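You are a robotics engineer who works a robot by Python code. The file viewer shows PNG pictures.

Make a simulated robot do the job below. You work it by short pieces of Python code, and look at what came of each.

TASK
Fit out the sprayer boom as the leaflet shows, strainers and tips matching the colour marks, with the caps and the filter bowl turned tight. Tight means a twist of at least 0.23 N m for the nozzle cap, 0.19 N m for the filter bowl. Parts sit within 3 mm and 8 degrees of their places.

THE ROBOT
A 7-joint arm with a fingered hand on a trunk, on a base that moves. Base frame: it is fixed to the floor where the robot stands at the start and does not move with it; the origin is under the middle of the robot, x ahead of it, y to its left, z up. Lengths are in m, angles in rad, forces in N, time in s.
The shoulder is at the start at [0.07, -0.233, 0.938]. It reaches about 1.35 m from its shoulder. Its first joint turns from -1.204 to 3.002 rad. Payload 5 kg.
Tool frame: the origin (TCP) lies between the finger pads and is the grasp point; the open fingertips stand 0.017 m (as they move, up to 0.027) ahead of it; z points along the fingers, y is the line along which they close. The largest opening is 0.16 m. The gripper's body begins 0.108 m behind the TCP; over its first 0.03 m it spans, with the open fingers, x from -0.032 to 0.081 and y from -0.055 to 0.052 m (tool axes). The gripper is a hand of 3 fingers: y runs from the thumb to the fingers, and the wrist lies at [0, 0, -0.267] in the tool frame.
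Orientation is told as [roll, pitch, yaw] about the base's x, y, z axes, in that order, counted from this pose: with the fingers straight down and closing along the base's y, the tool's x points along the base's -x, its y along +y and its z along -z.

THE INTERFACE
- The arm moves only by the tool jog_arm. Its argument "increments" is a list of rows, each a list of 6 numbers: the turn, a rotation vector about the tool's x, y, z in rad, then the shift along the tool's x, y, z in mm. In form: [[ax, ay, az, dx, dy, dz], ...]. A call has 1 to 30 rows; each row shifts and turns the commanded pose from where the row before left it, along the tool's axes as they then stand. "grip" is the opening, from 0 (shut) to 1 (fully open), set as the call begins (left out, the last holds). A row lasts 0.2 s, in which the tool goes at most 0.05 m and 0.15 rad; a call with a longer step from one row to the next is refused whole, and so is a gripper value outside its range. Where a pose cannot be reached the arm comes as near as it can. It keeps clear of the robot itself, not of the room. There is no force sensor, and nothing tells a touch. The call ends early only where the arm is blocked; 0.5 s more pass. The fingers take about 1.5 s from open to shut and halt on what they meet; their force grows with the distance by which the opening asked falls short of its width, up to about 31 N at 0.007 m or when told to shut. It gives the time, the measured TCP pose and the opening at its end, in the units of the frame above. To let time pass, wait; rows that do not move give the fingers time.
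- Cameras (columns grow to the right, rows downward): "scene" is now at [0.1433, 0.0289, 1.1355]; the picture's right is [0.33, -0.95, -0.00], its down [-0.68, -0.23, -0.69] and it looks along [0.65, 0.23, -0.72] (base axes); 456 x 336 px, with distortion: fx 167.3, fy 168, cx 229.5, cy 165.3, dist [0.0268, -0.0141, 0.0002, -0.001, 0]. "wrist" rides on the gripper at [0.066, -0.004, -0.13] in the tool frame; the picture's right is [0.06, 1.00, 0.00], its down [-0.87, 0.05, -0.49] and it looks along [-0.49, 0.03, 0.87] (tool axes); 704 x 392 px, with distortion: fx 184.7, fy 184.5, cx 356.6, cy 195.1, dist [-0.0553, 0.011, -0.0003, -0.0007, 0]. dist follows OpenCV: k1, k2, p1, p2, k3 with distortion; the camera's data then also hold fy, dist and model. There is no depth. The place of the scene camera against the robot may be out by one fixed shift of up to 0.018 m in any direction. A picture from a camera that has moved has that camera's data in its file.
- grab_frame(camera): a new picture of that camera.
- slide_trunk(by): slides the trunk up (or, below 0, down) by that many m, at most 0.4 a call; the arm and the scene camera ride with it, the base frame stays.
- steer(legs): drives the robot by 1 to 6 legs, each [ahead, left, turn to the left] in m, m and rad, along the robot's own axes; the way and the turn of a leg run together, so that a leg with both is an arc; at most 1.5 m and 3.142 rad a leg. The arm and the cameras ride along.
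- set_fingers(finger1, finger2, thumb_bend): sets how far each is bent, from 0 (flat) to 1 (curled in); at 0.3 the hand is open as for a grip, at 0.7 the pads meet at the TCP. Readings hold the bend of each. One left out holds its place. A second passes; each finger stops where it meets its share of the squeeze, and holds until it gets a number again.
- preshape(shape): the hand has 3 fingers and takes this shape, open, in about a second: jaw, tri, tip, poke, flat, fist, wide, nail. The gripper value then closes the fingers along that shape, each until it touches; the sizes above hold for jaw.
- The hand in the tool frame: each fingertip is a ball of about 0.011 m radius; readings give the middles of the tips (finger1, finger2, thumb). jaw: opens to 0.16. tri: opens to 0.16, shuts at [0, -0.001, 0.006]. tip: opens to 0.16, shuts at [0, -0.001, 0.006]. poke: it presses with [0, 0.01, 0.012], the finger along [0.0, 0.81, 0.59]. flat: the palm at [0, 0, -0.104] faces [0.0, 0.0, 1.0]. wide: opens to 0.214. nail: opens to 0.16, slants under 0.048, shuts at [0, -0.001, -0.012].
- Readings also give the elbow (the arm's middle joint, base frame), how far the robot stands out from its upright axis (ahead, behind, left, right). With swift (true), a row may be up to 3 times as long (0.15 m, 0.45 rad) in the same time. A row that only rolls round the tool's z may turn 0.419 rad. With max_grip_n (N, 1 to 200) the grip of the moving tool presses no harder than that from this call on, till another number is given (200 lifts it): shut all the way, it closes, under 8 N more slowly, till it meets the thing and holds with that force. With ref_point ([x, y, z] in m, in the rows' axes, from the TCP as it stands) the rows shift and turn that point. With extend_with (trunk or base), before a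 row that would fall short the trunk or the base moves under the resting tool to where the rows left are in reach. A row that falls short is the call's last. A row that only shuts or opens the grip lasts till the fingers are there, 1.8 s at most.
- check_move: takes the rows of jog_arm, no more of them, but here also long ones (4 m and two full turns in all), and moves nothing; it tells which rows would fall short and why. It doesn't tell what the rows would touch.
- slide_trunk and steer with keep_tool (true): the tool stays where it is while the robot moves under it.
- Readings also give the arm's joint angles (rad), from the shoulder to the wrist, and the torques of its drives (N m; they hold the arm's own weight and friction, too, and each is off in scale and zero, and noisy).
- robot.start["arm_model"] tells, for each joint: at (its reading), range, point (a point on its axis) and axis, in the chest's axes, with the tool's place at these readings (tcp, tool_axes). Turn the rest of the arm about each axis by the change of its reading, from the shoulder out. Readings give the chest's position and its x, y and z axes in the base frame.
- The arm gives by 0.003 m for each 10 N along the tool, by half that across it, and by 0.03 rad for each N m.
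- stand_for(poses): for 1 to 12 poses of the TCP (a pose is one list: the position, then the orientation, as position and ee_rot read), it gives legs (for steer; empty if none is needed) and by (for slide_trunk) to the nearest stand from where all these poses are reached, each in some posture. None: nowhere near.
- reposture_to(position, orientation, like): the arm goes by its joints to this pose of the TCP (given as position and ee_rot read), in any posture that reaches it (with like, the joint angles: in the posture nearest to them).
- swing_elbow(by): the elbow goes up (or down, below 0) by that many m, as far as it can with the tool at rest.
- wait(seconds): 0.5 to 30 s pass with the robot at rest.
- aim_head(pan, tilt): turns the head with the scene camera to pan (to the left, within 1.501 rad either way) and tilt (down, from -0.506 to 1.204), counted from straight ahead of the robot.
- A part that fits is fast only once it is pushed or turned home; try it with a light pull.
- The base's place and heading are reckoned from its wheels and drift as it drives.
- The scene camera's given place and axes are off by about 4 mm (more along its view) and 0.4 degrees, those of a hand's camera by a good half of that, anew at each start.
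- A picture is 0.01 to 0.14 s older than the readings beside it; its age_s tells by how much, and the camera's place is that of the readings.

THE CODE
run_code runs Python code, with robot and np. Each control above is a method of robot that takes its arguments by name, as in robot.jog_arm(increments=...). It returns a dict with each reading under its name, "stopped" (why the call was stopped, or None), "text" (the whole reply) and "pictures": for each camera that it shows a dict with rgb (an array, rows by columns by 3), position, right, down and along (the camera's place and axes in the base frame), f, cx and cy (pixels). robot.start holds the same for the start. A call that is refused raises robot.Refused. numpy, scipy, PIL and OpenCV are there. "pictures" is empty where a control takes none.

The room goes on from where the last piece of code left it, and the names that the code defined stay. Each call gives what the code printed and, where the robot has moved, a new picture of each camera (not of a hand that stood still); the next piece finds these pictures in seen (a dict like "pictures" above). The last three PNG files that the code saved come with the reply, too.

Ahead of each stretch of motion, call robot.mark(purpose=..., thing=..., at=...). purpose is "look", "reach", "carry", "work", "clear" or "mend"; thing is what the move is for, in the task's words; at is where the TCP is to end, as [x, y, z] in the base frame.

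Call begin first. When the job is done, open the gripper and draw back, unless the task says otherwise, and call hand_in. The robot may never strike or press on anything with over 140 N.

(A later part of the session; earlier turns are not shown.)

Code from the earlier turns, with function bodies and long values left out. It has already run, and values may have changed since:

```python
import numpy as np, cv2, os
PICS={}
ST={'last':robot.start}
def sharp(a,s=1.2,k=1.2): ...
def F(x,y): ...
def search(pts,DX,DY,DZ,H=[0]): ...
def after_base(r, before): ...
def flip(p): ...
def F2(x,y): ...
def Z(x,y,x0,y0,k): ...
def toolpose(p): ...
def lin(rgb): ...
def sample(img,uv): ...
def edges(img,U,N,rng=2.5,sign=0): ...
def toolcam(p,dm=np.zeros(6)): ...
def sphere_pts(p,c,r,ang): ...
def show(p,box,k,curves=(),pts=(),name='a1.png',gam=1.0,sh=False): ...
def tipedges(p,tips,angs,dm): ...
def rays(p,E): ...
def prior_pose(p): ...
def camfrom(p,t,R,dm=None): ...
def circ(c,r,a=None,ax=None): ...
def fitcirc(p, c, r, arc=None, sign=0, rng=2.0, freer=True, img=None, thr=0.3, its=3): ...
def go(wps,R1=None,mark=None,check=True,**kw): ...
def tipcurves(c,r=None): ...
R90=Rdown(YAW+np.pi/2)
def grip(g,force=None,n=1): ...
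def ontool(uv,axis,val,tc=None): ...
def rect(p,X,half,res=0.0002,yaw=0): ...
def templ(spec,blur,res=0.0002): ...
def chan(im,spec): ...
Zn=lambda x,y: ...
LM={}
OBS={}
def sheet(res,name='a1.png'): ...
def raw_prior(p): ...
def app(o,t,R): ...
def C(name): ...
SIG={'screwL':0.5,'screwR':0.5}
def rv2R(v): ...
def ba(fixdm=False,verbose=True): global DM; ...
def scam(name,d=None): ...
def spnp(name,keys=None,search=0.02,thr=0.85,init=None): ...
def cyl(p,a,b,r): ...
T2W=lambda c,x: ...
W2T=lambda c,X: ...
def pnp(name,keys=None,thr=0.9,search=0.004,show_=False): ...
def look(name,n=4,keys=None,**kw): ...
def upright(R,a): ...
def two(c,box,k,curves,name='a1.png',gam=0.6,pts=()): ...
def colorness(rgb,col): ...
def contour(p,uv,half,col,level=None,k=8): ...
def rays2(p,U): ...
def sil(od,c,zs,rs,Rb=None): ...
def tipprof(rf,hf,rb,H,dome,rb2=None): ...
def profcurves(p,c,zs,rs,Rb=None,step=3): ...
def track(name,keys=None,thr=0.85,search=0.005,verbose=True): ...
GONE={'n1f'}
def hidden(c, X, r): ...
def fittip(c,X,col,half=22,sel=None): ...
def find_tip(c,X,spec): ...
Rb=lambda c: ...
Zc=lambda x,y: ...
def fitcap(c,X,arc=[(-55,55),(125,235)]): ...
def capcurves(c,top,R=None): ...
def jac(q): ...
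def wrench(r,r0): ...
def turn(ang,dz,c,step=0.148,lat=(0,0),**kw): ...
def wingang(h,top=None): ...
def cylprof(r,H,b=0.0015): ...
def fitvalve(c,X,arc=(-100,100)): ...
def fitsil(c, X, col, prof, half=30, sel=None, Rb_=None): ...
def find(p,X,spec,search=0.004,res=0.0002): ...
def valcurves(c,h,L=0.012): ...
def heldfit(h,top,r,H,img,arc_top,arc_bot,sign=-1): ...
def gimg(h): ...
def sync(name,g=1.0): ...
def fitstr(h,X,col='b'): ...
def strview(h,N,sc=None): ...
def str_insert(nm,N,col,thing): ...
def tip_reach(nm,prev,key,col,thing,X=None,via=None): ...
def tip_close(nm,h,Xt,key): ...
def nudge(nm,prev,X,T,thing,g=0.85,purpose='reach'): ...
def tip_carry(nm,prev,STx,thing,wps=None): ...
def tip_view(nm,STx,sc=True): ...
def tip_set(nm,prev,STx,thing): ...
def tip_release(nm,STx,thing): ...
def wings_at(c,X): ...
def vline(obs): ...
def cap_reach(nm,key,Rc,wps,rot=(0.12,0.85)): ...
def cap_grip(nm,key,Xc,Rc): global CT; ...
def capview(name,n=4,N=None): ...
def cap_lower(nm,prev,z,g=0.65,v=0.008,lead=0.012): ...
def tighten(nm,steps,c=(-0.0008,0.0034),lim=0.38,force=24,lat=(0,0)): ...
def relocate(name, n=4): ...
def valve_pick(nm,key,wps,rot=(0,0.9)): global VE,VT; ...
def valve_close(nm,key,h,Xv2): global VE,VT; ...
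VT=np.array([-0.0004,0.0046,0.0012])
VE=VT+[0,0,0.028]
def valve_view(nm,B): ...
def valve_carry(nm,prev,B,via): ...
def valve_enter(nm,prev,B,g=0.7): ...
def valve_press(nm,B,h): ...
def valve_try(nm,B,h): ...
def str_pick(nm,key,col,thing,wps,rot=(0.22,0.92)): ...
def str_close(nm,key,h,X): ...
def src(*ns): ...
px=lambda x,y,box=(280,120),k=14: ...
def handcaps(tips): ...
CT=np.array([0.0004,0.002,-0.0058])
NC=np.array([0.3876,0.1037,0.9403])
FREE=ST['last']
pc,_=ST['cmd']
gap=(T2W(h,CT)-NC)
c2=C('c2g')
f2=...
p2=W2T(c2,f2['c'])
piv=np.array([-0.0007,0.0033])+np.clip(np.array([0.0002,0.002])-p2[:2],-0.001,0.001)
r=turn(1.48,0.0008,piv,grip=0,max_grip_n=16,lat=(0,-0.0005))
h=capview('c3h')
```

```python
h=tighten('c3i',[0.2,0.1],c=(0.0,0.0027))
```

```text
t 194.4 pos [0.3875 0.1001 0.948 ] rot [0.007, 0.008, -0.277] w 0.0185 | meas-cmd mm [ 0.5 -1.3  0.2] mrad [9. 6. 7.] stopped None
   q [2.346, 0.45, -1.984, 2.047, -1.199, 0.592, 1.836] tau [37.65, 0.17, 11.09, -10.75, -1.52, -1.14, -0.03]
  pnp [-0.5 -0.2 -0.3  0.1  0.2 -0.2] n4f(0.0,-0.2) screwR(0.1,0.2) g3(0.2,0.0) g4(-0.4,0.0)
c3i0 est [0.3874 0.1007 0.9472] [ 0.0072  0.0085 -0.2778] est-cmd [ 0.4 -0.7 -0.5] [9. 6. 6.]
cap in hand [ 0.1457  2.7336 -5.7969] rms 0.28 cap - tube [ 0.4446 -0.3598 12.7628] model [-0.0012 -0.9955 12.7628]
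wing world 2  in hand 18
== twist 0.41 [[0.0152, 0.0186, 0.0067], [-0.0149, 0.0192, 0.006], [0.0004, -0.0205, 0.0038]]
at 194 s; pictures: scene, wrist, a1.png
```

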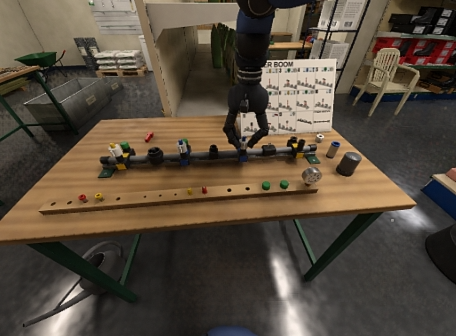

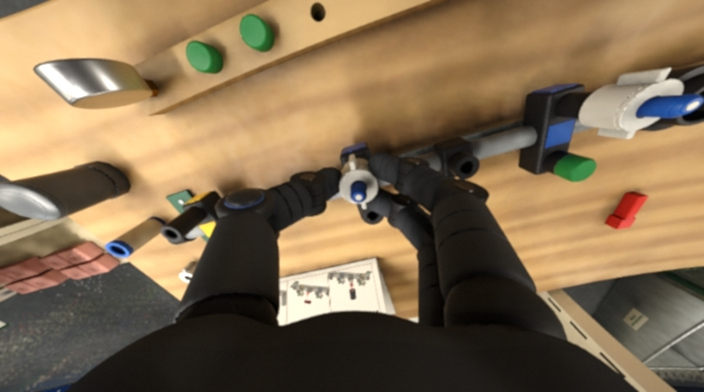

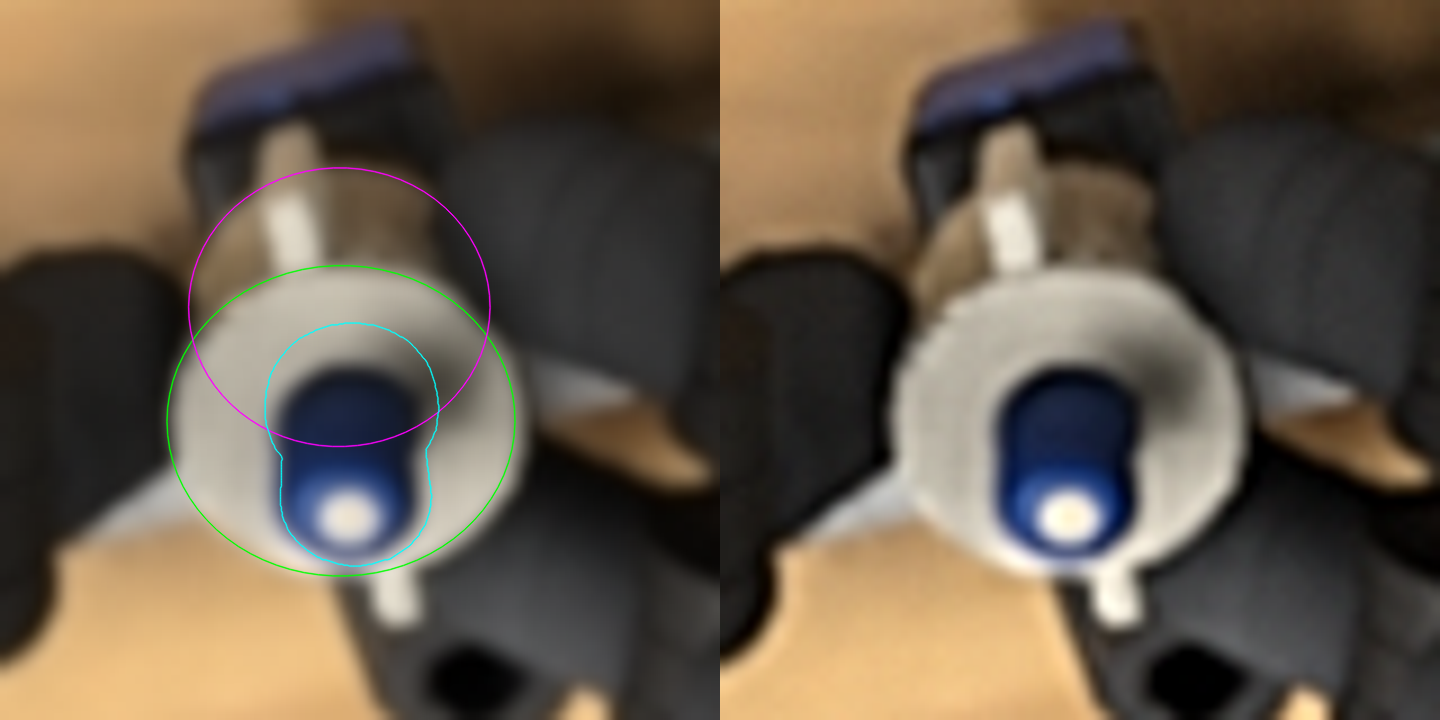

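```python
robot.mark(purpose='clear',thing='nozzle cap',at=list(map(float,ST['cmd'][0])))
r=grip(0.3); h=look('c3j',4); print('wings',wings_at(h,NC+[0,0,0.0145]))
GONE.update(['lab3']) if False else None
h=sync('c3j',0.6)
h,Xv=valve_pick('v3','g3',[h['t']+[0,0,0.068],np.array([0.28,0.05,0.985])],rot=(0.2,0.9))
```

```text
t 195.6 pos [0.3873 0.1003 0.9491] rot [0.005, 0.005, -0.288] w 0.0495 | meas-cmd mm [ 0.3 -1.1  1.3] mrad [ 6.  3. -4.] stopped None
   q [2.346, 0.449, -1.984, 2.046, -1.203, 0.592, 1.843] tau [37.5, -2.06, 12.15, -8.81, -0.21, -0.18, -0.39]
   tips [[0.0145, 0.0359, 0.0061], [-0.0142, 0.034, 0.0066], [0.0008, -0.036, 0.0053]] [0.57, 0.58, 0.58]
  pnp [-0.5 -1.2 -0.9  0.5  0.6  0.6] n4f(0.1,-0.5) n3b(0.1,0.0) screwR(0.1,0.0) g3(-0.0,0.1) g4(-0.5,0.1)
c3j est [0.3881 0.1004 0.9481] [ 0.0058  0.0063 -0.2884] est-cmd [ 1.1 -1.   0.3] [ 7.  4. -5.]
wings 2.0
t 200.0 pos [0.2634 0.0422 0.9144] rot [0.001, 0.0, 1.656] w 0.0323 | meas-cmd mm [-1.6  0.  -1.2] mrad [-0.  1.  0.] stopped None
   q [2.466, 0.572, -2.042, 2.377, -1.073, 0.546, 0.103] tau [29.52, -6.32, 9.66, -8.92, -0.13, -0.14, -0.41]
  pnp [-0.7 -0.5  0.1 -0.   0.1 -0. ] g3(0.0,0.1) g4(0.0,-0.1)
v3a est [0.2639 0.042  0.9149] [ 0.0007 -0.0001  1.6559] est-cmd [-1.2 -0.2 -0.7] [0. 1. 0.]
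[0.2603 0.0425 0.8867] 0.17075823180442098 [0.2603 0.0426 0.8867]
t 201.3 pos [0.2646 0.0431 0.8889] rot [0.001, -0.002, 1.656] w 0.0263 | meas-cmd mm [-0.5  1.   1.3] mrad [2. 1. 0.] stopped None
   q [2.429, 0.562, -2.066, 2.389, -1.056, 0.489, 0.112] tau [30.29, -5.68, 9.7, -7.47, -0.36, -0.06, -0.46]
  pnp [ 0.3 -1.4  0.4  0.   0.   0.3] g3(0.1,0.2) g4(-0.1,-0.2)
v3b est [0.266  0.0424 0.8888] [ 0.0016 -0.0014  1.6551] est-cmd [0.9 0.3 1.3] [ 1.  2. -1.]
[0.2604 0.0424 0.8867] 0.28326169525969874 in hand [-0.4575  5.6021  2.1683]
t 202.6 pos [0.2645 0.043  0.8887] rot [0.001, -0.002, 1.656] w 0.0145 | meas-cmd mm [-0.6  0.9  1.1] mrad [2. 1. 0.] stopped None
   q [2.429, 0.562, -2.066, 2.389, -1.056, 0.489, 0.112] tau [29.93, -5.35, 9.25, -8.44, -0.21, -0.46, -0.49]
   tips [[0.0151, 0.0178, 0.006], [-0.0146, 0.0185, 0.0059], [0.0001, -0.0162, 0.0048]] [0.67, 0.66, 0.67]
  pnp [ 0.2 -1.6 -0.1 -0.  -0.   0. ] g4(-0.0,-0.1)
v3c est [0.2658 0.0422 0.8882] [ 0.0021 -0.0016  1.6549] est-cmd [0.7 0.  0.6] [ 1.  2. -1.]
at 203 s; pictures: scene, wrist, a1.png
```

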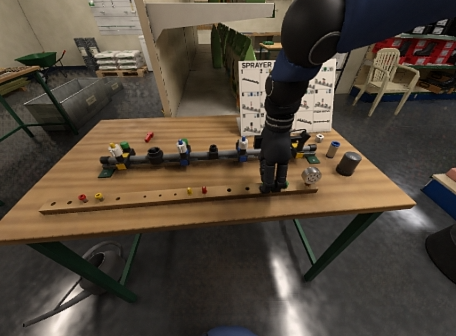

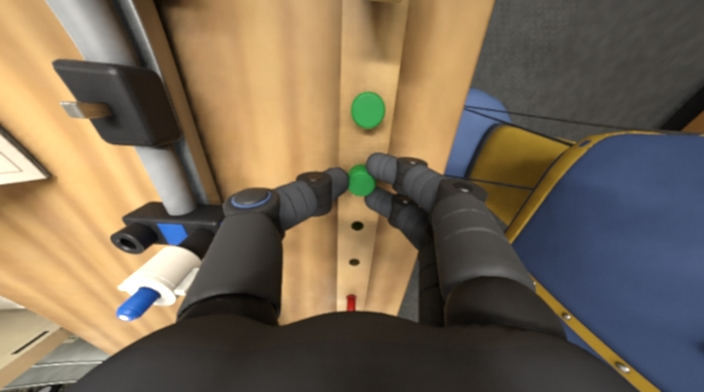

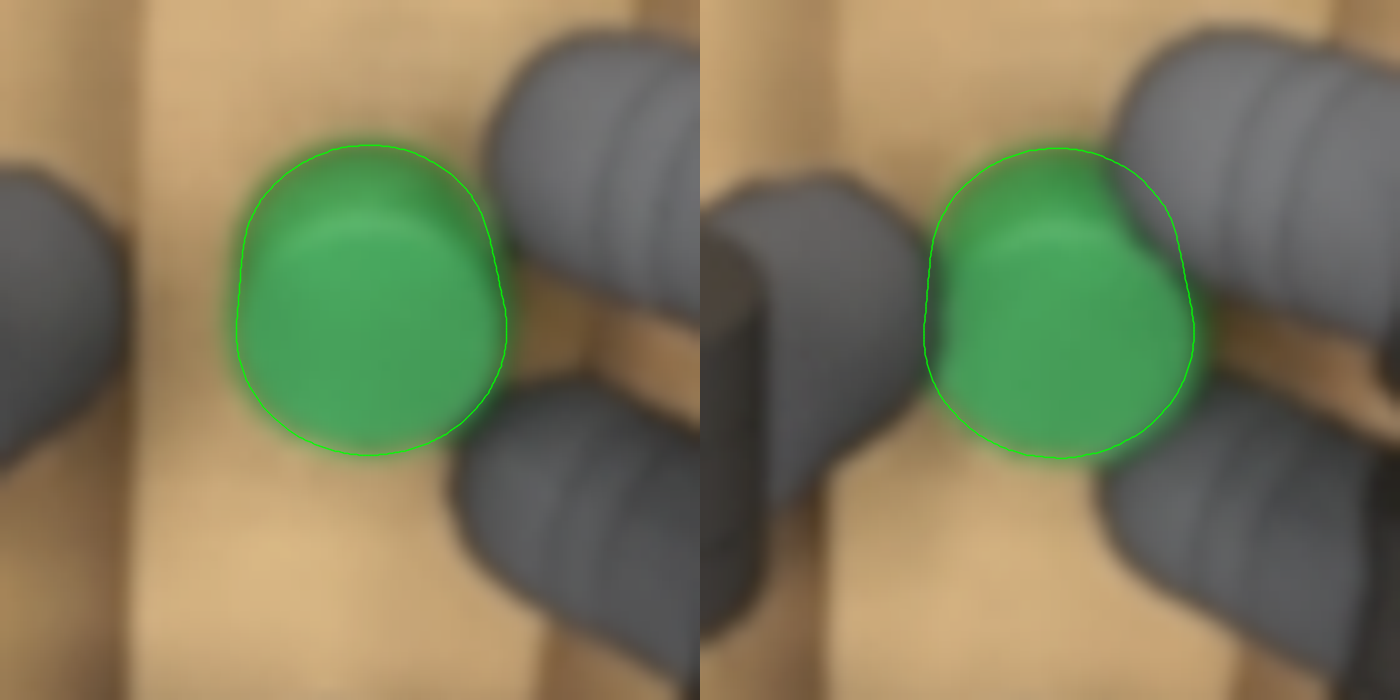

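```python
print(VT,VE); B=LM['n3b'][0].copy(); GONE.add('n3b')
h=valve_carry('v3d','v3c',B,via=np.array([0,-0.04,0.068])); FREE=ST['last']
```

```text
[-0.0008  0.0046  0.0022] [-0.0008  0.0046  0.0302]
t 206.9 pos [0.44   0.105  0.9525] rot [0.0, -0.002, 0.087] w 0.0139 | meas-cmd mm [-2.4  1.3  1.1] mrad [ 0. -2.  2.] stopped None
   q [2.349, 0.398, -2.049, 1.923, -1.19, 0.607, 1.377] tau [39.69, -0.26, 12.28, -9.07, -0.02, -0.15, -0.39]
  pnp [-0.8 -1.  -0.4  0.3  0.3 -2.2] n4f(-0.3,-0.2) n4b(0.0,-0.1) gp(-0.1,0.2) lab4(0.5,0.1) capA(0.2,0.1) val2(-0.1,-0.0)
v3d est [0.4402 0.1038 0.9523] [ 0.0001 -0.0026  0.0849] est-cmd [-2.1  0.1  1. ] [ 0. -3. -0.]
stem end - socket [-2.0555  0.1541  5.9721] head base 17.97205742422181
at 207 s; pictures: scene, wrist, a1.png
```

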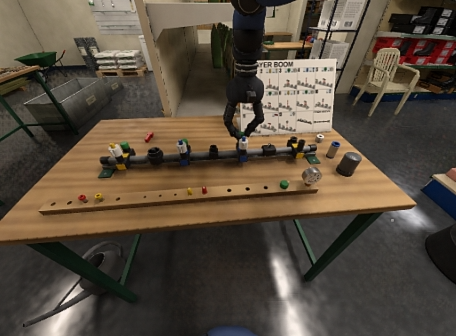

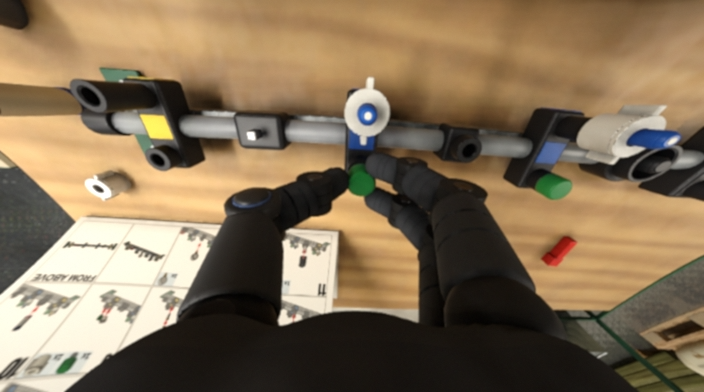

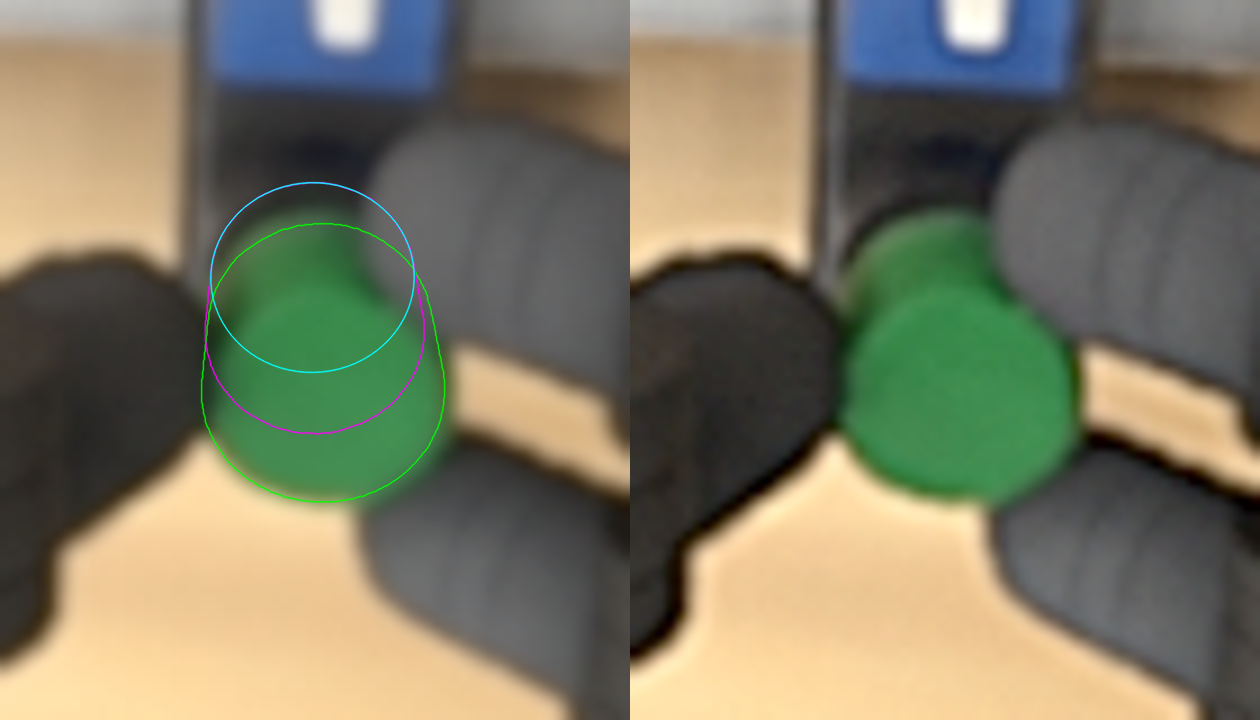

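```python
VT=np.array([-0.0007,0.0051,0.0022]); VE=np.array([-0.0004,0.0049,0.0302])
h,w=valve_enter('v3e','v3d',B,g=0.7)
```

```text
t 208.3 pos [0.4418 0.1043 0.9425] rot [0.0, -0.004, 0.087] w 0.0139 | meas-cmd mm [-1.   0.9  1.6] mrad [ 0. -4.  2.] stopped None
   q [2.334, 0.398, -2.051, 1.925, -1.185, 0.59, 1.381] tau [37.71, -0.88, 11.27, -8.34, 0.06, -0.08, -0.43]
   push N [ 0.1  0.2 -2.9] twist(cw) -0.04
  pnp [-0.1 -0.6 -0.   0.4  0.3 -0.9] n4f(-0.5,-0.3) n4b(0.1,-0.1) gp(-0.0,0.2) lab4(0.7,0.1) capA(0.4,0.2) val2(-0.1,0.0)
v3e est [0.4429 0.1038 0.9424] [ 0.0004 -0.0043  0.085 ] est-cmd [0.1 0.4 1.4] [ 1. -4.  0.]
stem end - socket [ 0.2613  0.3992 -4.0481] head base 7.953161017795085
at 208 s; pictures: scene, wrist, a1.png
```

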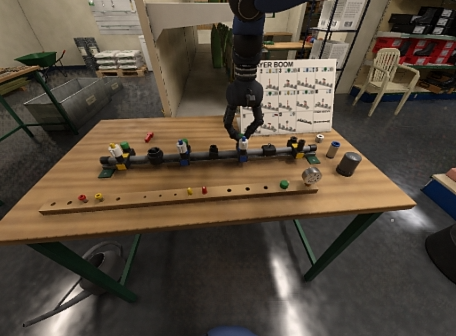

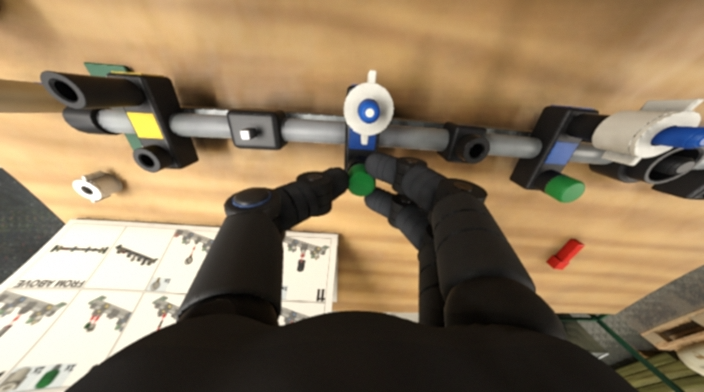

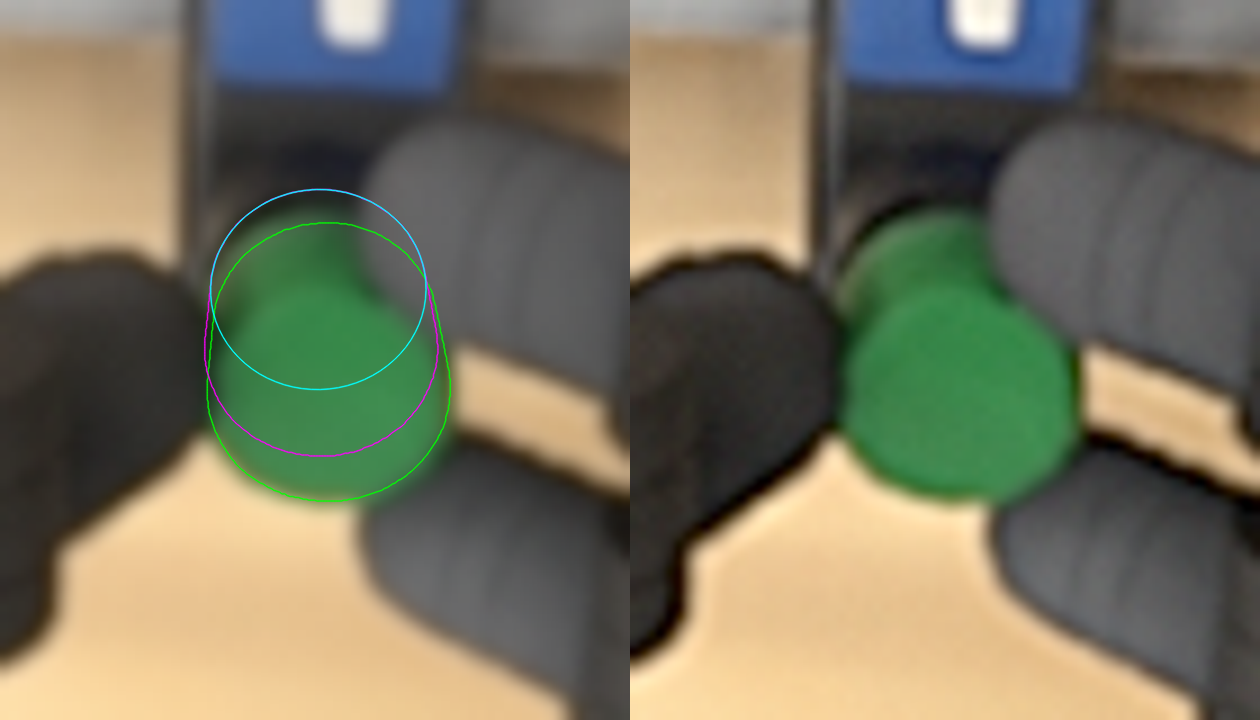

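```python
h,w=valve_press('v3f',B,h); print(ST['last']['fingertips'])
```

```text
t 209.9 pos [0.4431 0.1038 0.9331] rot [0.003, -0.005, 0.087] w 0.0147 | meas-cmd mm [0.5 0.6 6.7] mrad [ 3. -5.  2.] stopped None
   q [2.316, 0.401, -2.053, 1.929, -1.18, 0.572, 1.384] tau [31.3, -3.3, 7.98, -6.83, 0.54, -1.03, -0.47]
   push N [  3.1   1.8 -14. ] twist(cw) -0.08
  pnp [-1.  -0.5 -0.2  0.3  0.7 -1.2] n4f(-0.5,-0.3) n4b(0.1,-0.1) gp(-0.0,0.2) lab4(0.9,0.1) capA(0.6,0.1) val2(-0.2,-0.0)
v3f est [0.443  0.1033 0.9318] [ 0.0037 -0.0042  0.0855] est-cmd [0.4 0.2 5.3] [ 4. -4.  1.]
stem end - socket [  0.3662   0.0262 -14.5942] head base -2.5924118122712114
[[0.0149, 0.0158, 0.0054], [-0.0142, 0.0185, 0.0051], [0.0, -0.0152, 0.0045]]
at 210 s; pictures: scene, wrist, a1.png
```

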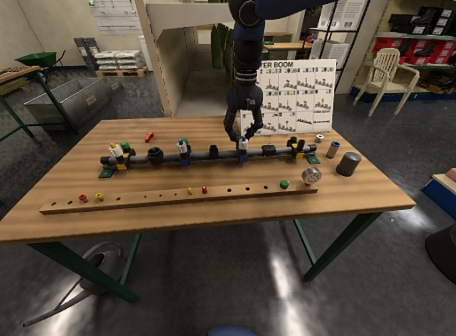

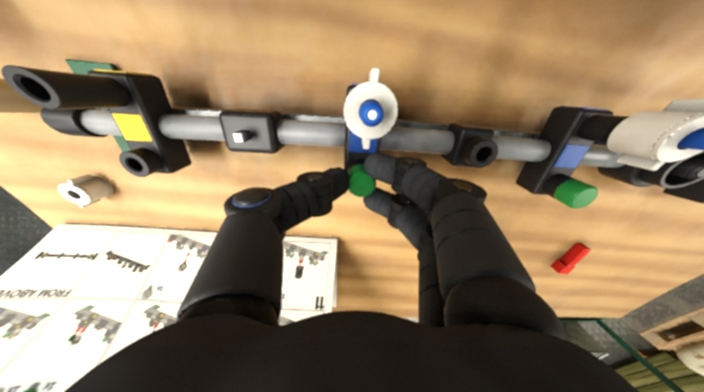

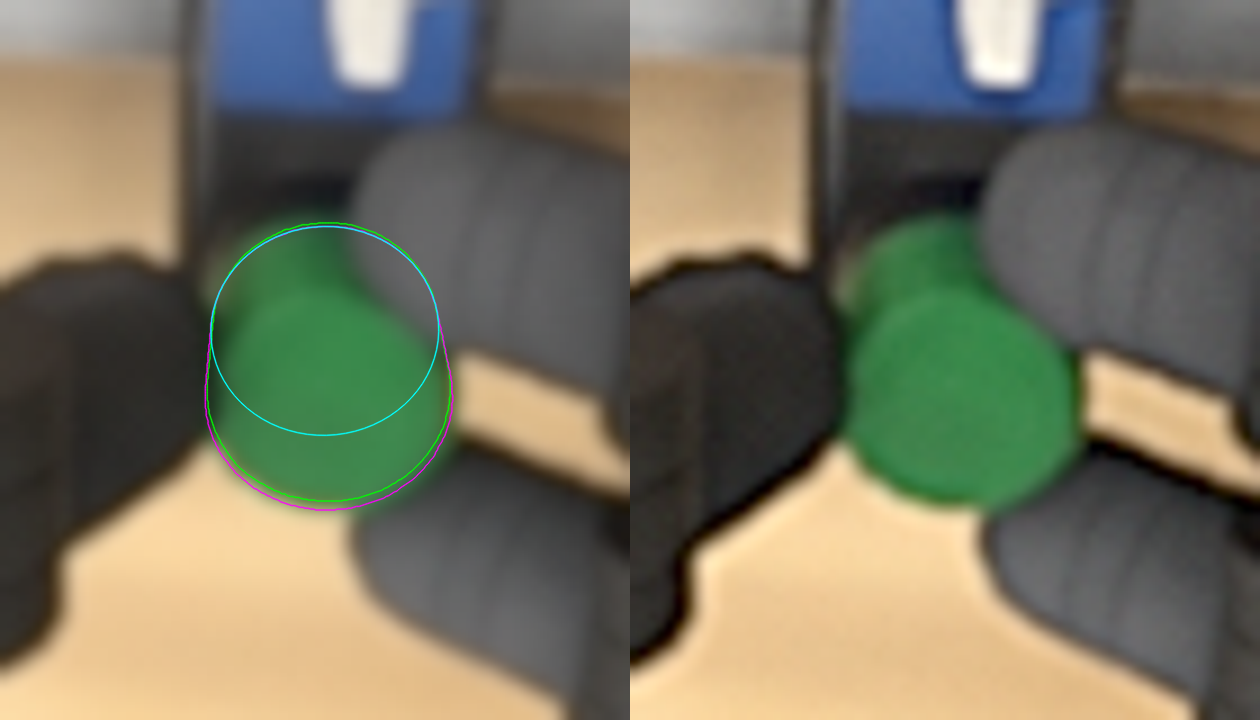

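```python
h=valve_try('v3',B,h)
```

```text
t 211.0 pos [0.4426 0.1041 0.9327] rot [-0.003, -0.002, 0.088] w 0.0144 | meas-cmd mm [ 0.   0.9 -1.9] mrad [-3. -2.  3.] stopped None
   q [2.318, 0.398, -2.049, 1.927, -1.185, 0.578, 1.382] tau [41.94, -1.39, 14.34, -11.23, 0.66, -0.77, -0.36]
   push N [2.4 2.4 3.3] twist(cw) 0.03
  pnp [-0.5 -0.9 -0.2  0.6  0.9 -2.2] n4f(-0.5,-0.2) n4b(0.1,-0.1) gp(0.0,0.1) lab4(0.9,0.1) capA(0.6,0.0) val2(-0.2,0.0)
v3g est [0.4431 0.1039 0.9327] [-0.0007 -0.0004  0.0855] est-cmd [ 0.5  0.8 -1.9] [-1. -0.  0.]
stem end - socket [  0.3507   0.4874 -13.7017] head base -1.7017846015378035
t 212.3 pos [0.4445 0.1048 0.9351] rot [-0.003, -0.004, 0.088] w 0.029 | meas-cmd mm [1.9 1.6 0.5] mrad [-3. -4.  3.] stopped None
   q [2.32, 0.398, -2.049, 1.925, -1.185, 0.578, 1.382] tau [40.27, -0.33, 12.25, -8.56, -0.15, -0.21, -0.44]
   tips [[0.0152, 0.0245, 0.0059], [-0.0149, 0.0237, 0.0058], [0.0002, -0.0258, 0.0055]] [0.63, 0.63, 0.63]
  pnp [-0.9 -0.7 -0.7  1.2  0.8 -1.7] n4f(-0.4,-0.2) n4b(0.1,-0.2) gp(-0.1,0.2) lab4(0.9,0.1) capA(0.4,0.0) val2(-0.1,0.0)
v3h est [0.4443 0.1046 0.9346] [ 0.0004 -0.0034  0.0854] est-cmd [1.7 1.4 0. ] [ 1. -3.  0.]
valve - socket [-0.0988 -0.2207 16.    ] 0.6650876022014867
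at 212 s; pictures: scene, wrist, a1.png, a2.png
```

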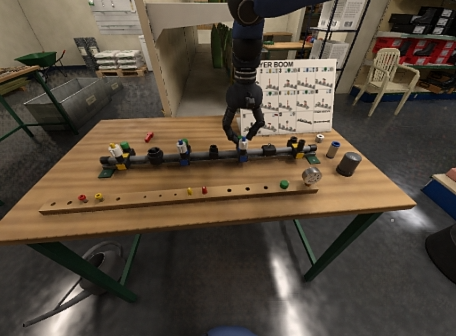

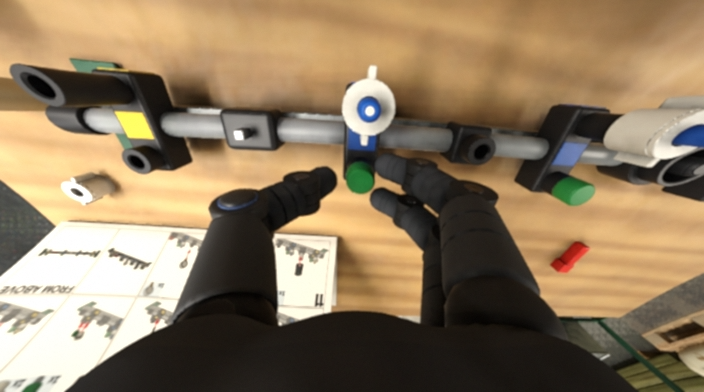

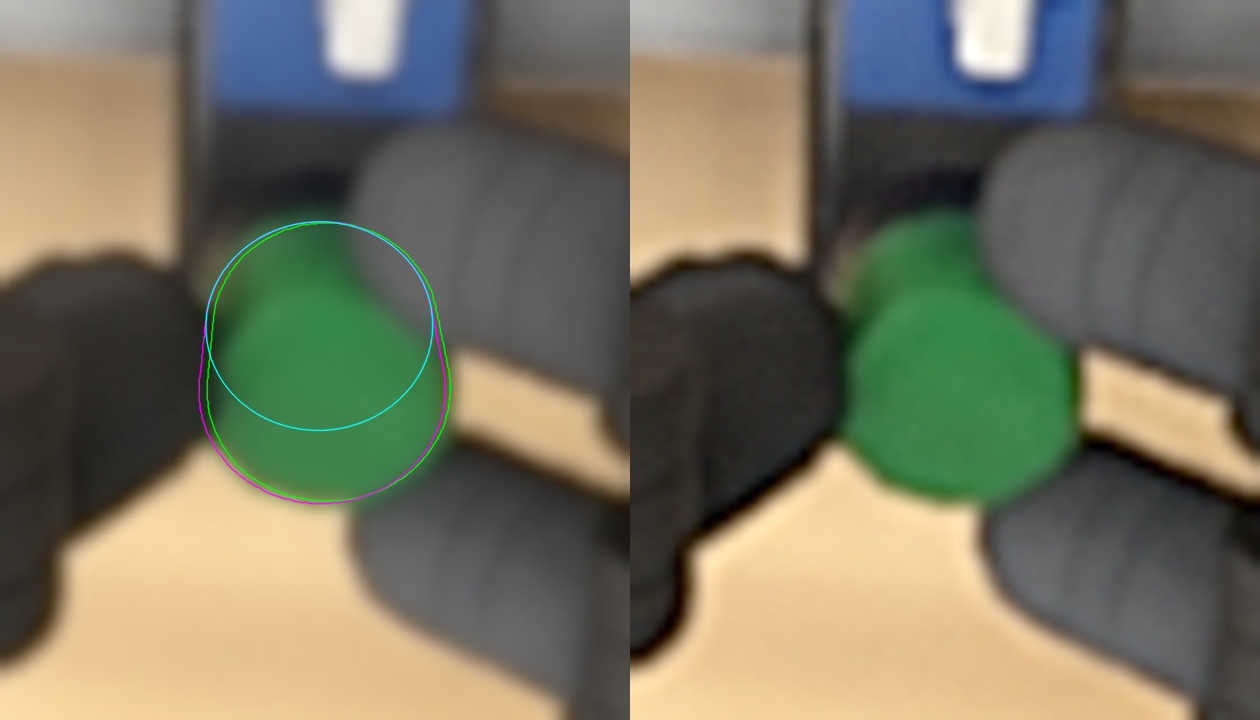

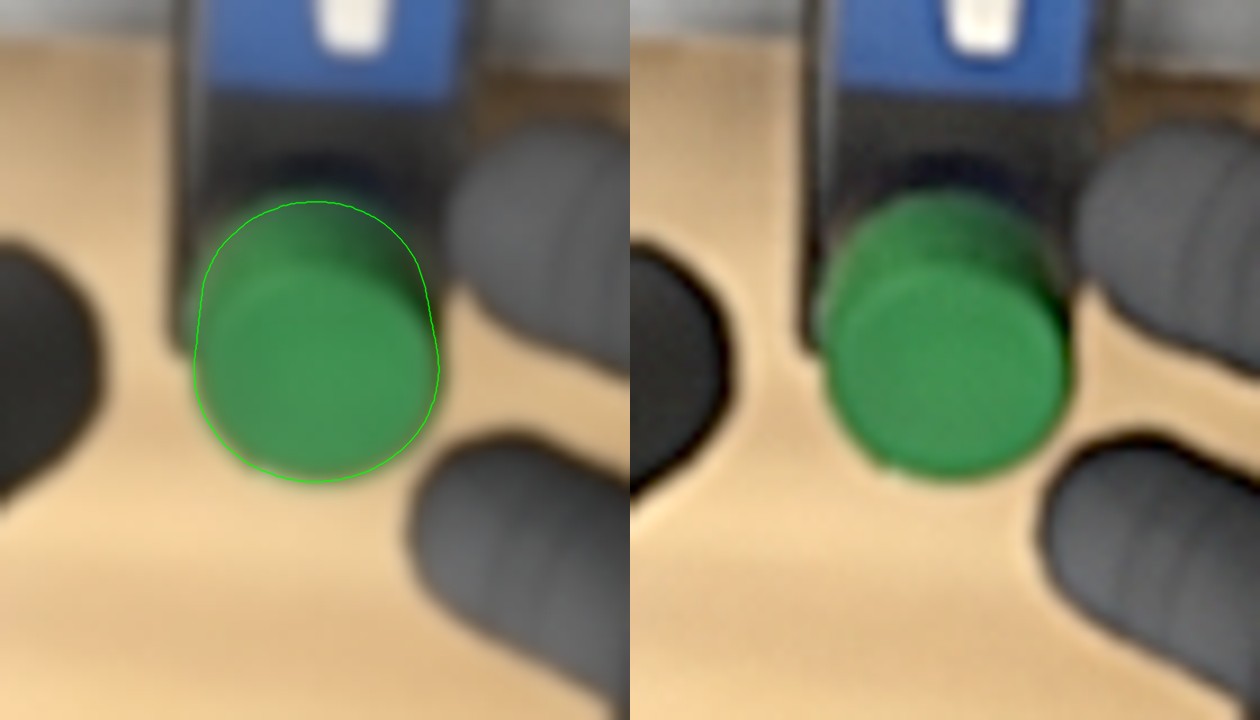

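```python
import time
LM['val3']=[B+[0,0,0.008],LM['val2'][1]]
if 'val2' in SIG: SIG['val3']=SIG['val2']
t0=time.time(); old={k:LM[k][0].copy() for k in LM}
print(len({n for n,k in OBS}))
ba(verbose=False); print(time.time()-t0)
print({k:np.round((LM[k][0]-old[k])*1000,1).tolist() for k in LM if k not in GONE})
```

```text
109
DM [-1.5927  1.0127 -1.8966 -2.953   0.3105 -1.7619] sd [0.1456 0.1341 0.32   0.3772 0.5632 0.5869] SOFF {0: array([-1.7,  0.1,  0.5]), 1: array([0., 0., 0.]), 2: array([-0.1, -0.3, -0.4])} rms px 0.13419718163033106
103.44566440582275
{'screwL': [-0.0, 0.0, -0.0], 'sR': [0.1, 0.1, 0.1], 'sY1': [0.1, 0.0, -0.0], 'n4f': [0.3, -1.0, -0.2], 'n4b': [0.5, -1.0, -0.1], 'gp': [-0.0, -0.0, -0.2], 'lab4': [0.2, -1.1, 0.2], 'screwR': [-0.1, -0.8, -0.1], 'capA': [0.3, -1.0, 0.3], 'tY0': [0.0, 0.0, 0.0], 'screwL2': [0.0, 0.0, -0.1], 'g4': [-0.3, 0.3, 0.4], 'val1': [-0.3, 0.1, -0.2], 'lab3': [-0.0, -0.1, 0.2], 'val2': [-0.3, -0.6, 0.4], 'val3': [0.0, 0.0, 0.0]}
at 212 s; pictures: none, as the robot has not moved
```

```python
h=sync('v3h',0.6)
h,Xs=str_pick('s4','sY1','y','yellow strainer',[h['t']+[0,0,0.088],np.array([0.33,0.30,1.015]),np.array([0.228,0.503,0.975])],rot=(0.15,0.8))
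```

```text
t 217.2 pos [0.2282 0.5045 0.9133] rot [0.005, -0.002, 1.656] w 0.0241 | meas-cmd mm [ 1.3 -0.4 -2.5] mrad [2. 5. 0.] stopped None
   q [2.395, -0.234, -1.815, 1.794, -0.909, 0.674, 0.499] tau [30.51, 24.05, 9.48, -10.22, -0.08, -0.2, -0.5]
  pnp [-0.   0.2  0.  -0.  -0.  -0. ] sR(-0.0,-0.0) sY1(0.0,0.1)
s4a est [0.2282 0.5048 0.9127] [ 0.0048 -0.0018  1.6551] est-cmd [ 1.3 -0.1 -3.2] [ 1.  5. -1.]
[0.2208 0.505  0.892 ] 0.007409172940103615 0.22230434011177974 [0.2209 0.5048 0.892 ]
t 218.1 pos [0.2275 0.5047 0.8944] rot [-0.002, 0.007, 1.654] w 0.0179 | meas-cmd mm [ 0.7 -0.4  0.6] mrad [-7. -3. -2.] stopped None
   q [2.379, -0.25, -1.826, 1.803, -0.909, 0.644, 0.508] tau [30.73, 23.1, 9.29, -10.05, -0.12, -0.21, -0.43]
  pnp [-0.7 -0.3 -0.6 -0.1 -0.   0. ] sR(0.0,-0.2) sY1(0.0,0.1)
s4b est [0.2274 0.5047 0.8941] [-0.0029  0.0068  1.6542] est-cmd [ 0.6 -0.4  0.3] [-7. -3. -2.]
in hand [-1.186   6.7568  2.0677]
t 219.3 pos [0.2274 0.5048 0.8944] rot [-0.002, 0.007, 1.654] w 0.002 | meas-cmd mm [ 0.6 -0.3  0.6] mrad [-7. -3. -2.] stopped None
   q [2.379, -0.25, -1.826, 1.803, -0.909, 0.644, 0.508] tau [30.65, 23.6, 9.53, -9.84, -0.25, -0.29, -0.38]
   tips [[0.0146, 0.0123, 0.0063], [-0.0156, 0.012, 0.0073], [-0.0009, -0.0131, 0.0049]] [0.7, 0.69, 0.7]
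  pnp [-0.6 -0.6 -0.3 -0.1 -0.   0.1] sR(0.1,-0.1)
s4c est [0.2275 0.5045 0.8944] [-0.003   0.0067  1.6544] est-cmd [ 0.7 -0.5  0.6] [-6. -4. -1.]
at 219 s; pictures: scene, wrist, a1.png
```

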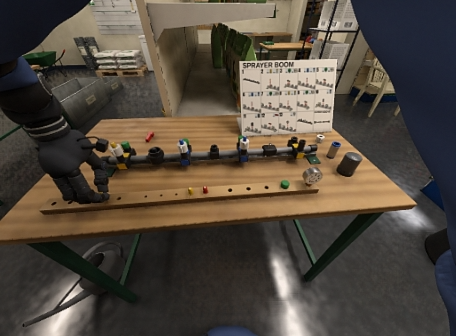

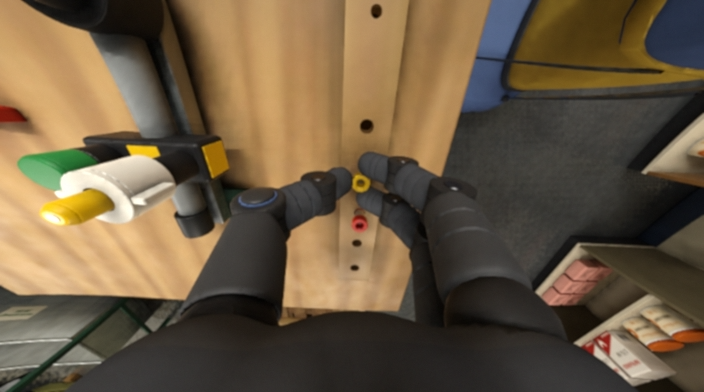

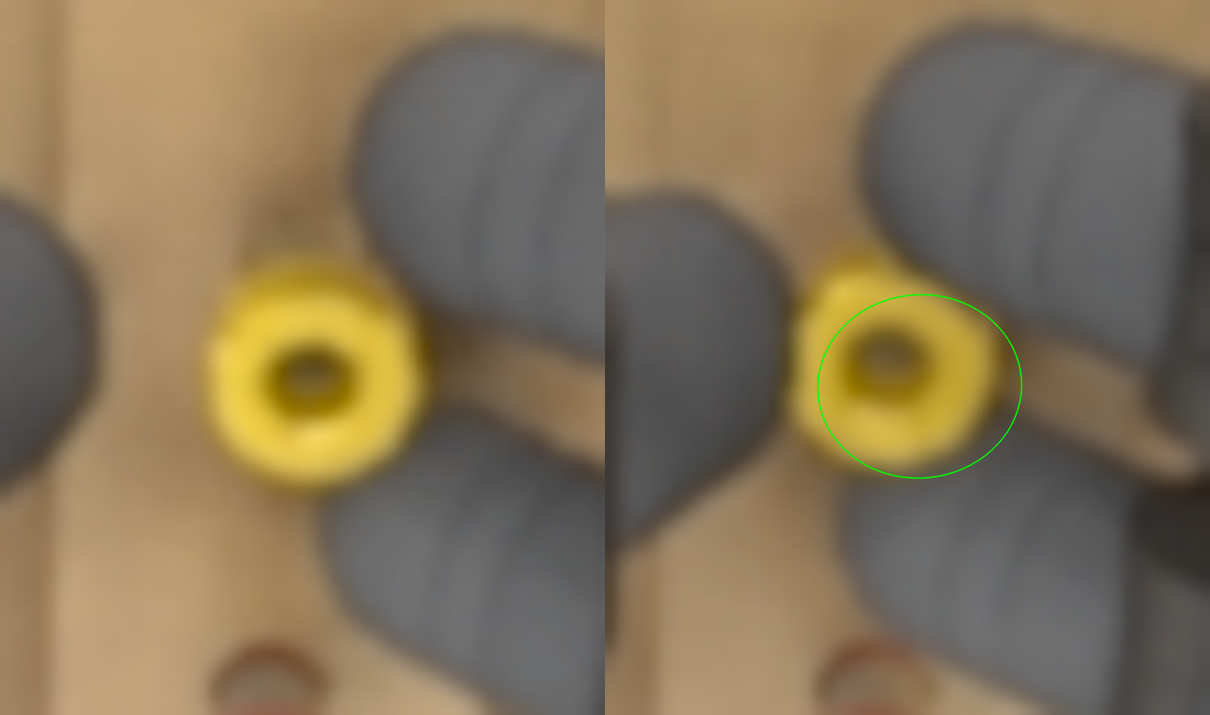

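```python
f=fitstr(h,T2W(h,[0.0002,0.0045,0.002]),'y'); print('top in hand',W2T(h,f['c'])*1000,f['r'])
top=np.array([0.0,0.0050,0.002]); END=np.array([-0.0003,0.0040,0.038]); Rt=upright(R90,END-top)
h=sync('s4c',0.5); N=LM['n4f'][0].copy()
tgt=N+[0,0,0.008]-Rt@END
r=go([h['t']+[0,0,0.08],np.array([0.30,0.14,1.01]),tgt+[-0.03,0.04,0.028],tgt+[0,0,0.016],tgt],Rt,mark=('carry','yellow strainer'),v=0.04,rad=0.035,rot=(0.2,0.8))
GONE.add('n4f'); h=look('s4d',6); print('end - bore',(T2W(h,END)-N)*1000, r['fingertips'])
f=fitstr(h,T2W(h,top),'y'); print('top in hand',W2T(h,f['c'])*1000)
strview(h,N,'s4sc')
```

```text
top in hand [-0.4638  4.6254  1.9952] 0.007050951532963343
t 224.6 pos [ 0.4076 -0.0952  0.9888] rot [0.028, 0.01, 1.657] w 0.0018 | meas-cmd mm [-1.5  0.2  2.8] mrad [-2.  0.  1.] stopped None
   q [2.576, 0.632, -2.309, 2.018, -1.229, 0.682, -0.468] tau [32.39, -12.77, 11.1, -9.72, -0.3, -0.17, -0.43]
  pnp [-0.9 -0.5 -0.1  0.6  0.2 -0.5] n4b(0.4,-0.1) lab4(-0.1,-0.5) screwR(0.0,1.0) lab3(-0.1,0.3)
s4d est [ 0.4063 -0.095   0.9886] [0.0276 0.0099 1.6563] est-cmd [-2.8  0.4  2.6] [-2. -0.  0.]
end - bore [-2.7862  0.3492 10.5573] [[0.0146, 0.0108, 0.0056], [-0.0149, 0.012, 0.006], [-0.0003, -0.0112, 0.0044]]
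top in hand [-0.2433  5.7195  2.0175]
s4sc [13.9 -0.6  0.3 -1.3  0.3 -3.2] screwL(0.0,0.1) sR(-0.0,-0.1) n4b(0.0,0.1) screwR(-0.4,-0.2) capA(0.2,0.1)
at 225 s; pictures: scene, wrist, a1.png, a2.png
```

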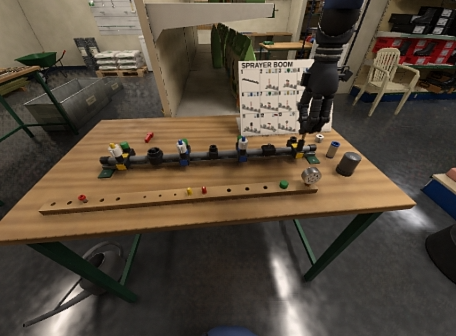

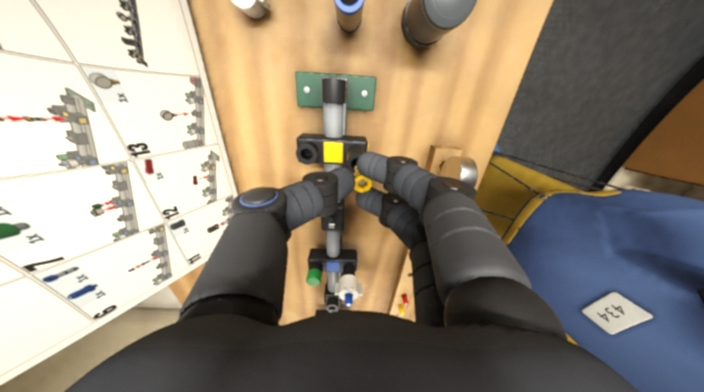

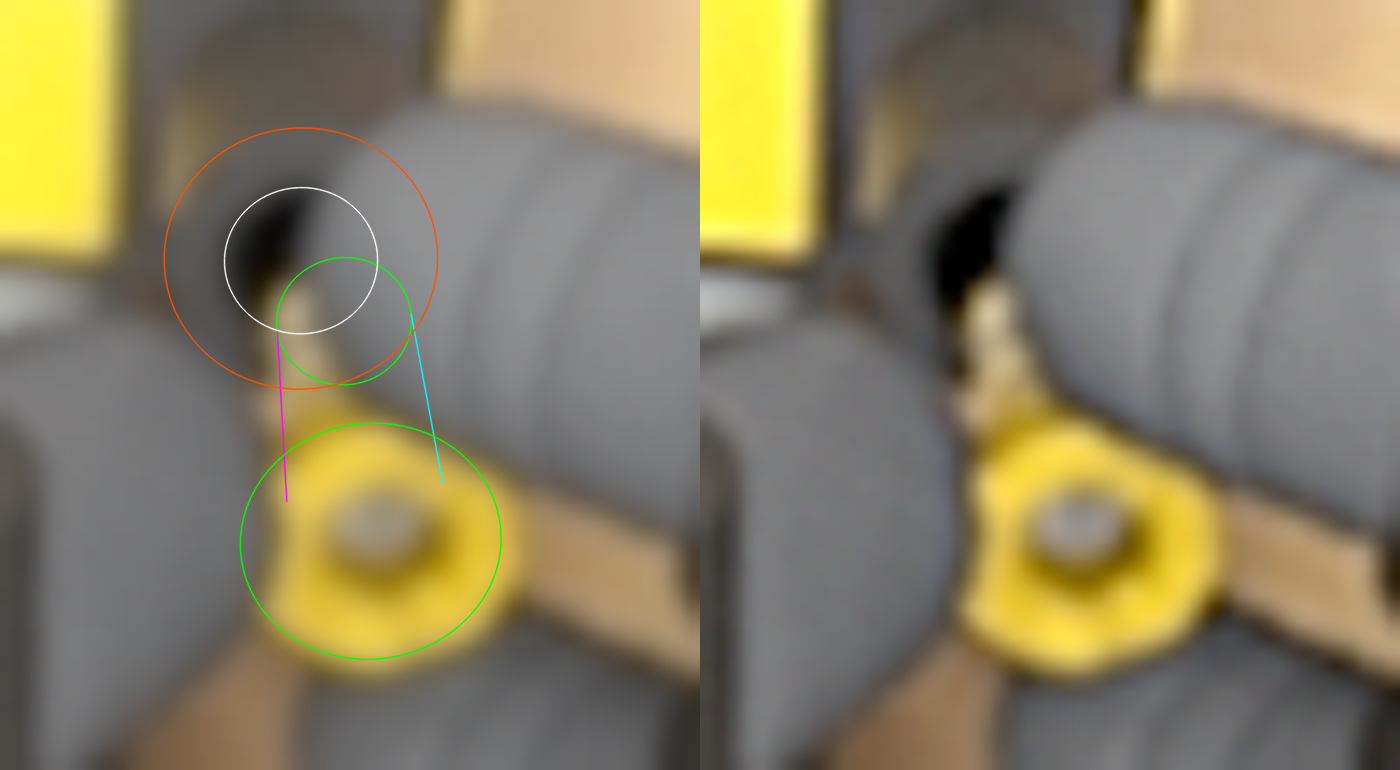

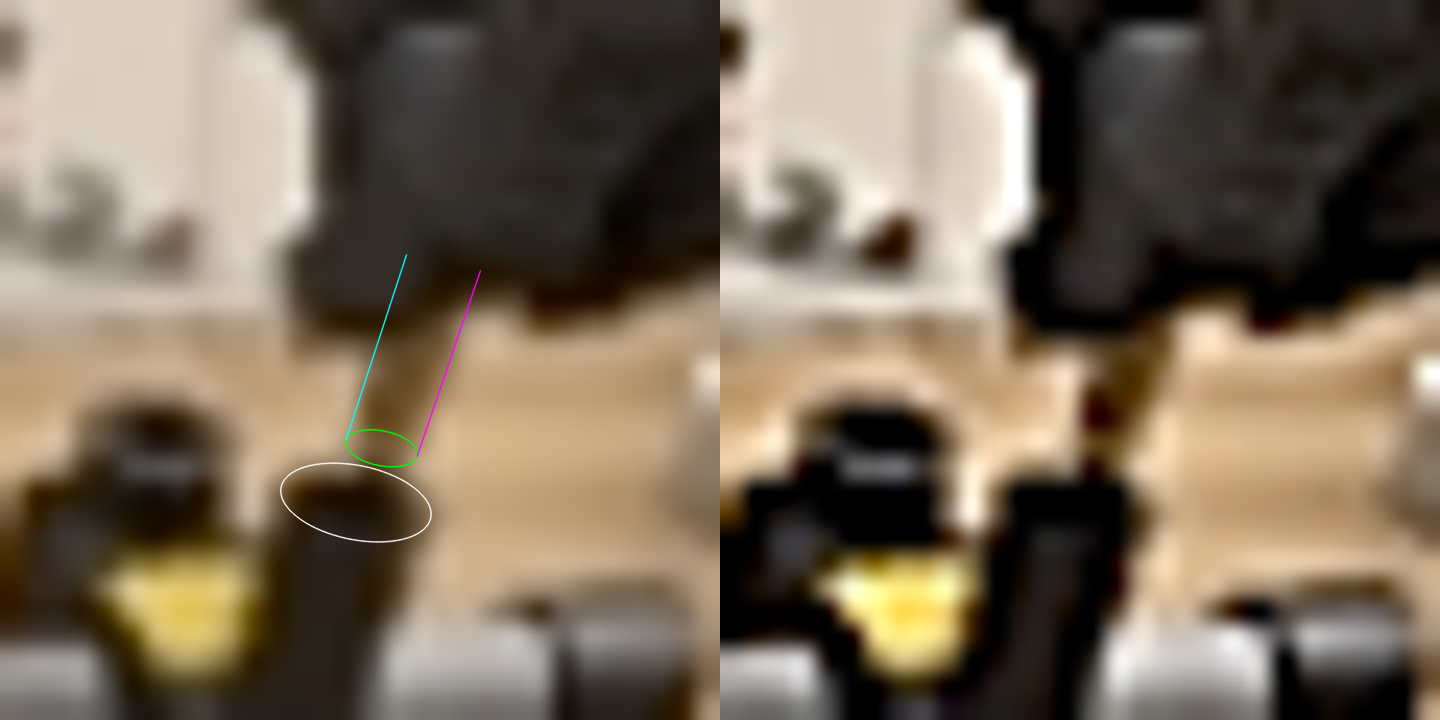

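```python
top=np.array([-0.0002,0.0057,0.002]); END=np.array([0.0003,0.0031,0.0378]); Rt=upright(R90,END-top)
h=sync('s4d',0.8); tgt=N+[0,0,0.002]-Rt@END
r=go([tgt],Rt,mark=('carry','yellow strainer'),v=0.004,nmin=3)
h=look('s4e',6); print('end - bore',(T2W(h,END)-N)*1000)
strview(h,N,'s4sd')
```

```text
t 225.9 pos [ 0.411  -0.0961  0.9801] rot [0.07, -0.019, 1.656] w 0.0018 | meas-cmd mm [ 1.1 -0.5  0.5] mrad [ 5. -2.  1.] stopped None
   q [2.555, 0.63, -2.321, 1.988, -1.222, 0.719, -0.494] tau [32.83, -12.54, 11.5, -9.22, -0.17, 0.0, -0.45]
  pnp [-0.2  0.2  0.5  0.9  0.2 -0.2] lab4(-0.0,-0.4) screwR(0.2,1.1) lab3(0.0,0.4)
s4e est [ 0.4104 -0.0963  0.9802] [ 0.07   -0.0197  1.6563] est-cmd [ 0.5 -0.6  0.5] [ 6. -2.  1.]
end - bore [ 0.5472 -0.4224  2.5346]
s4sd [13.9  0.4  0.1 -1.8 -0.2 -3.8] screwL(0.0,0.1) sR(-0.0,-0.1) n4b(0.0,0.1) gp(-0.0,0.0) screwR(-0.3,-0.2) capA(0.2,0.0)
at 226 s; pictures: scene, wrist, a1.png, a2.png
```

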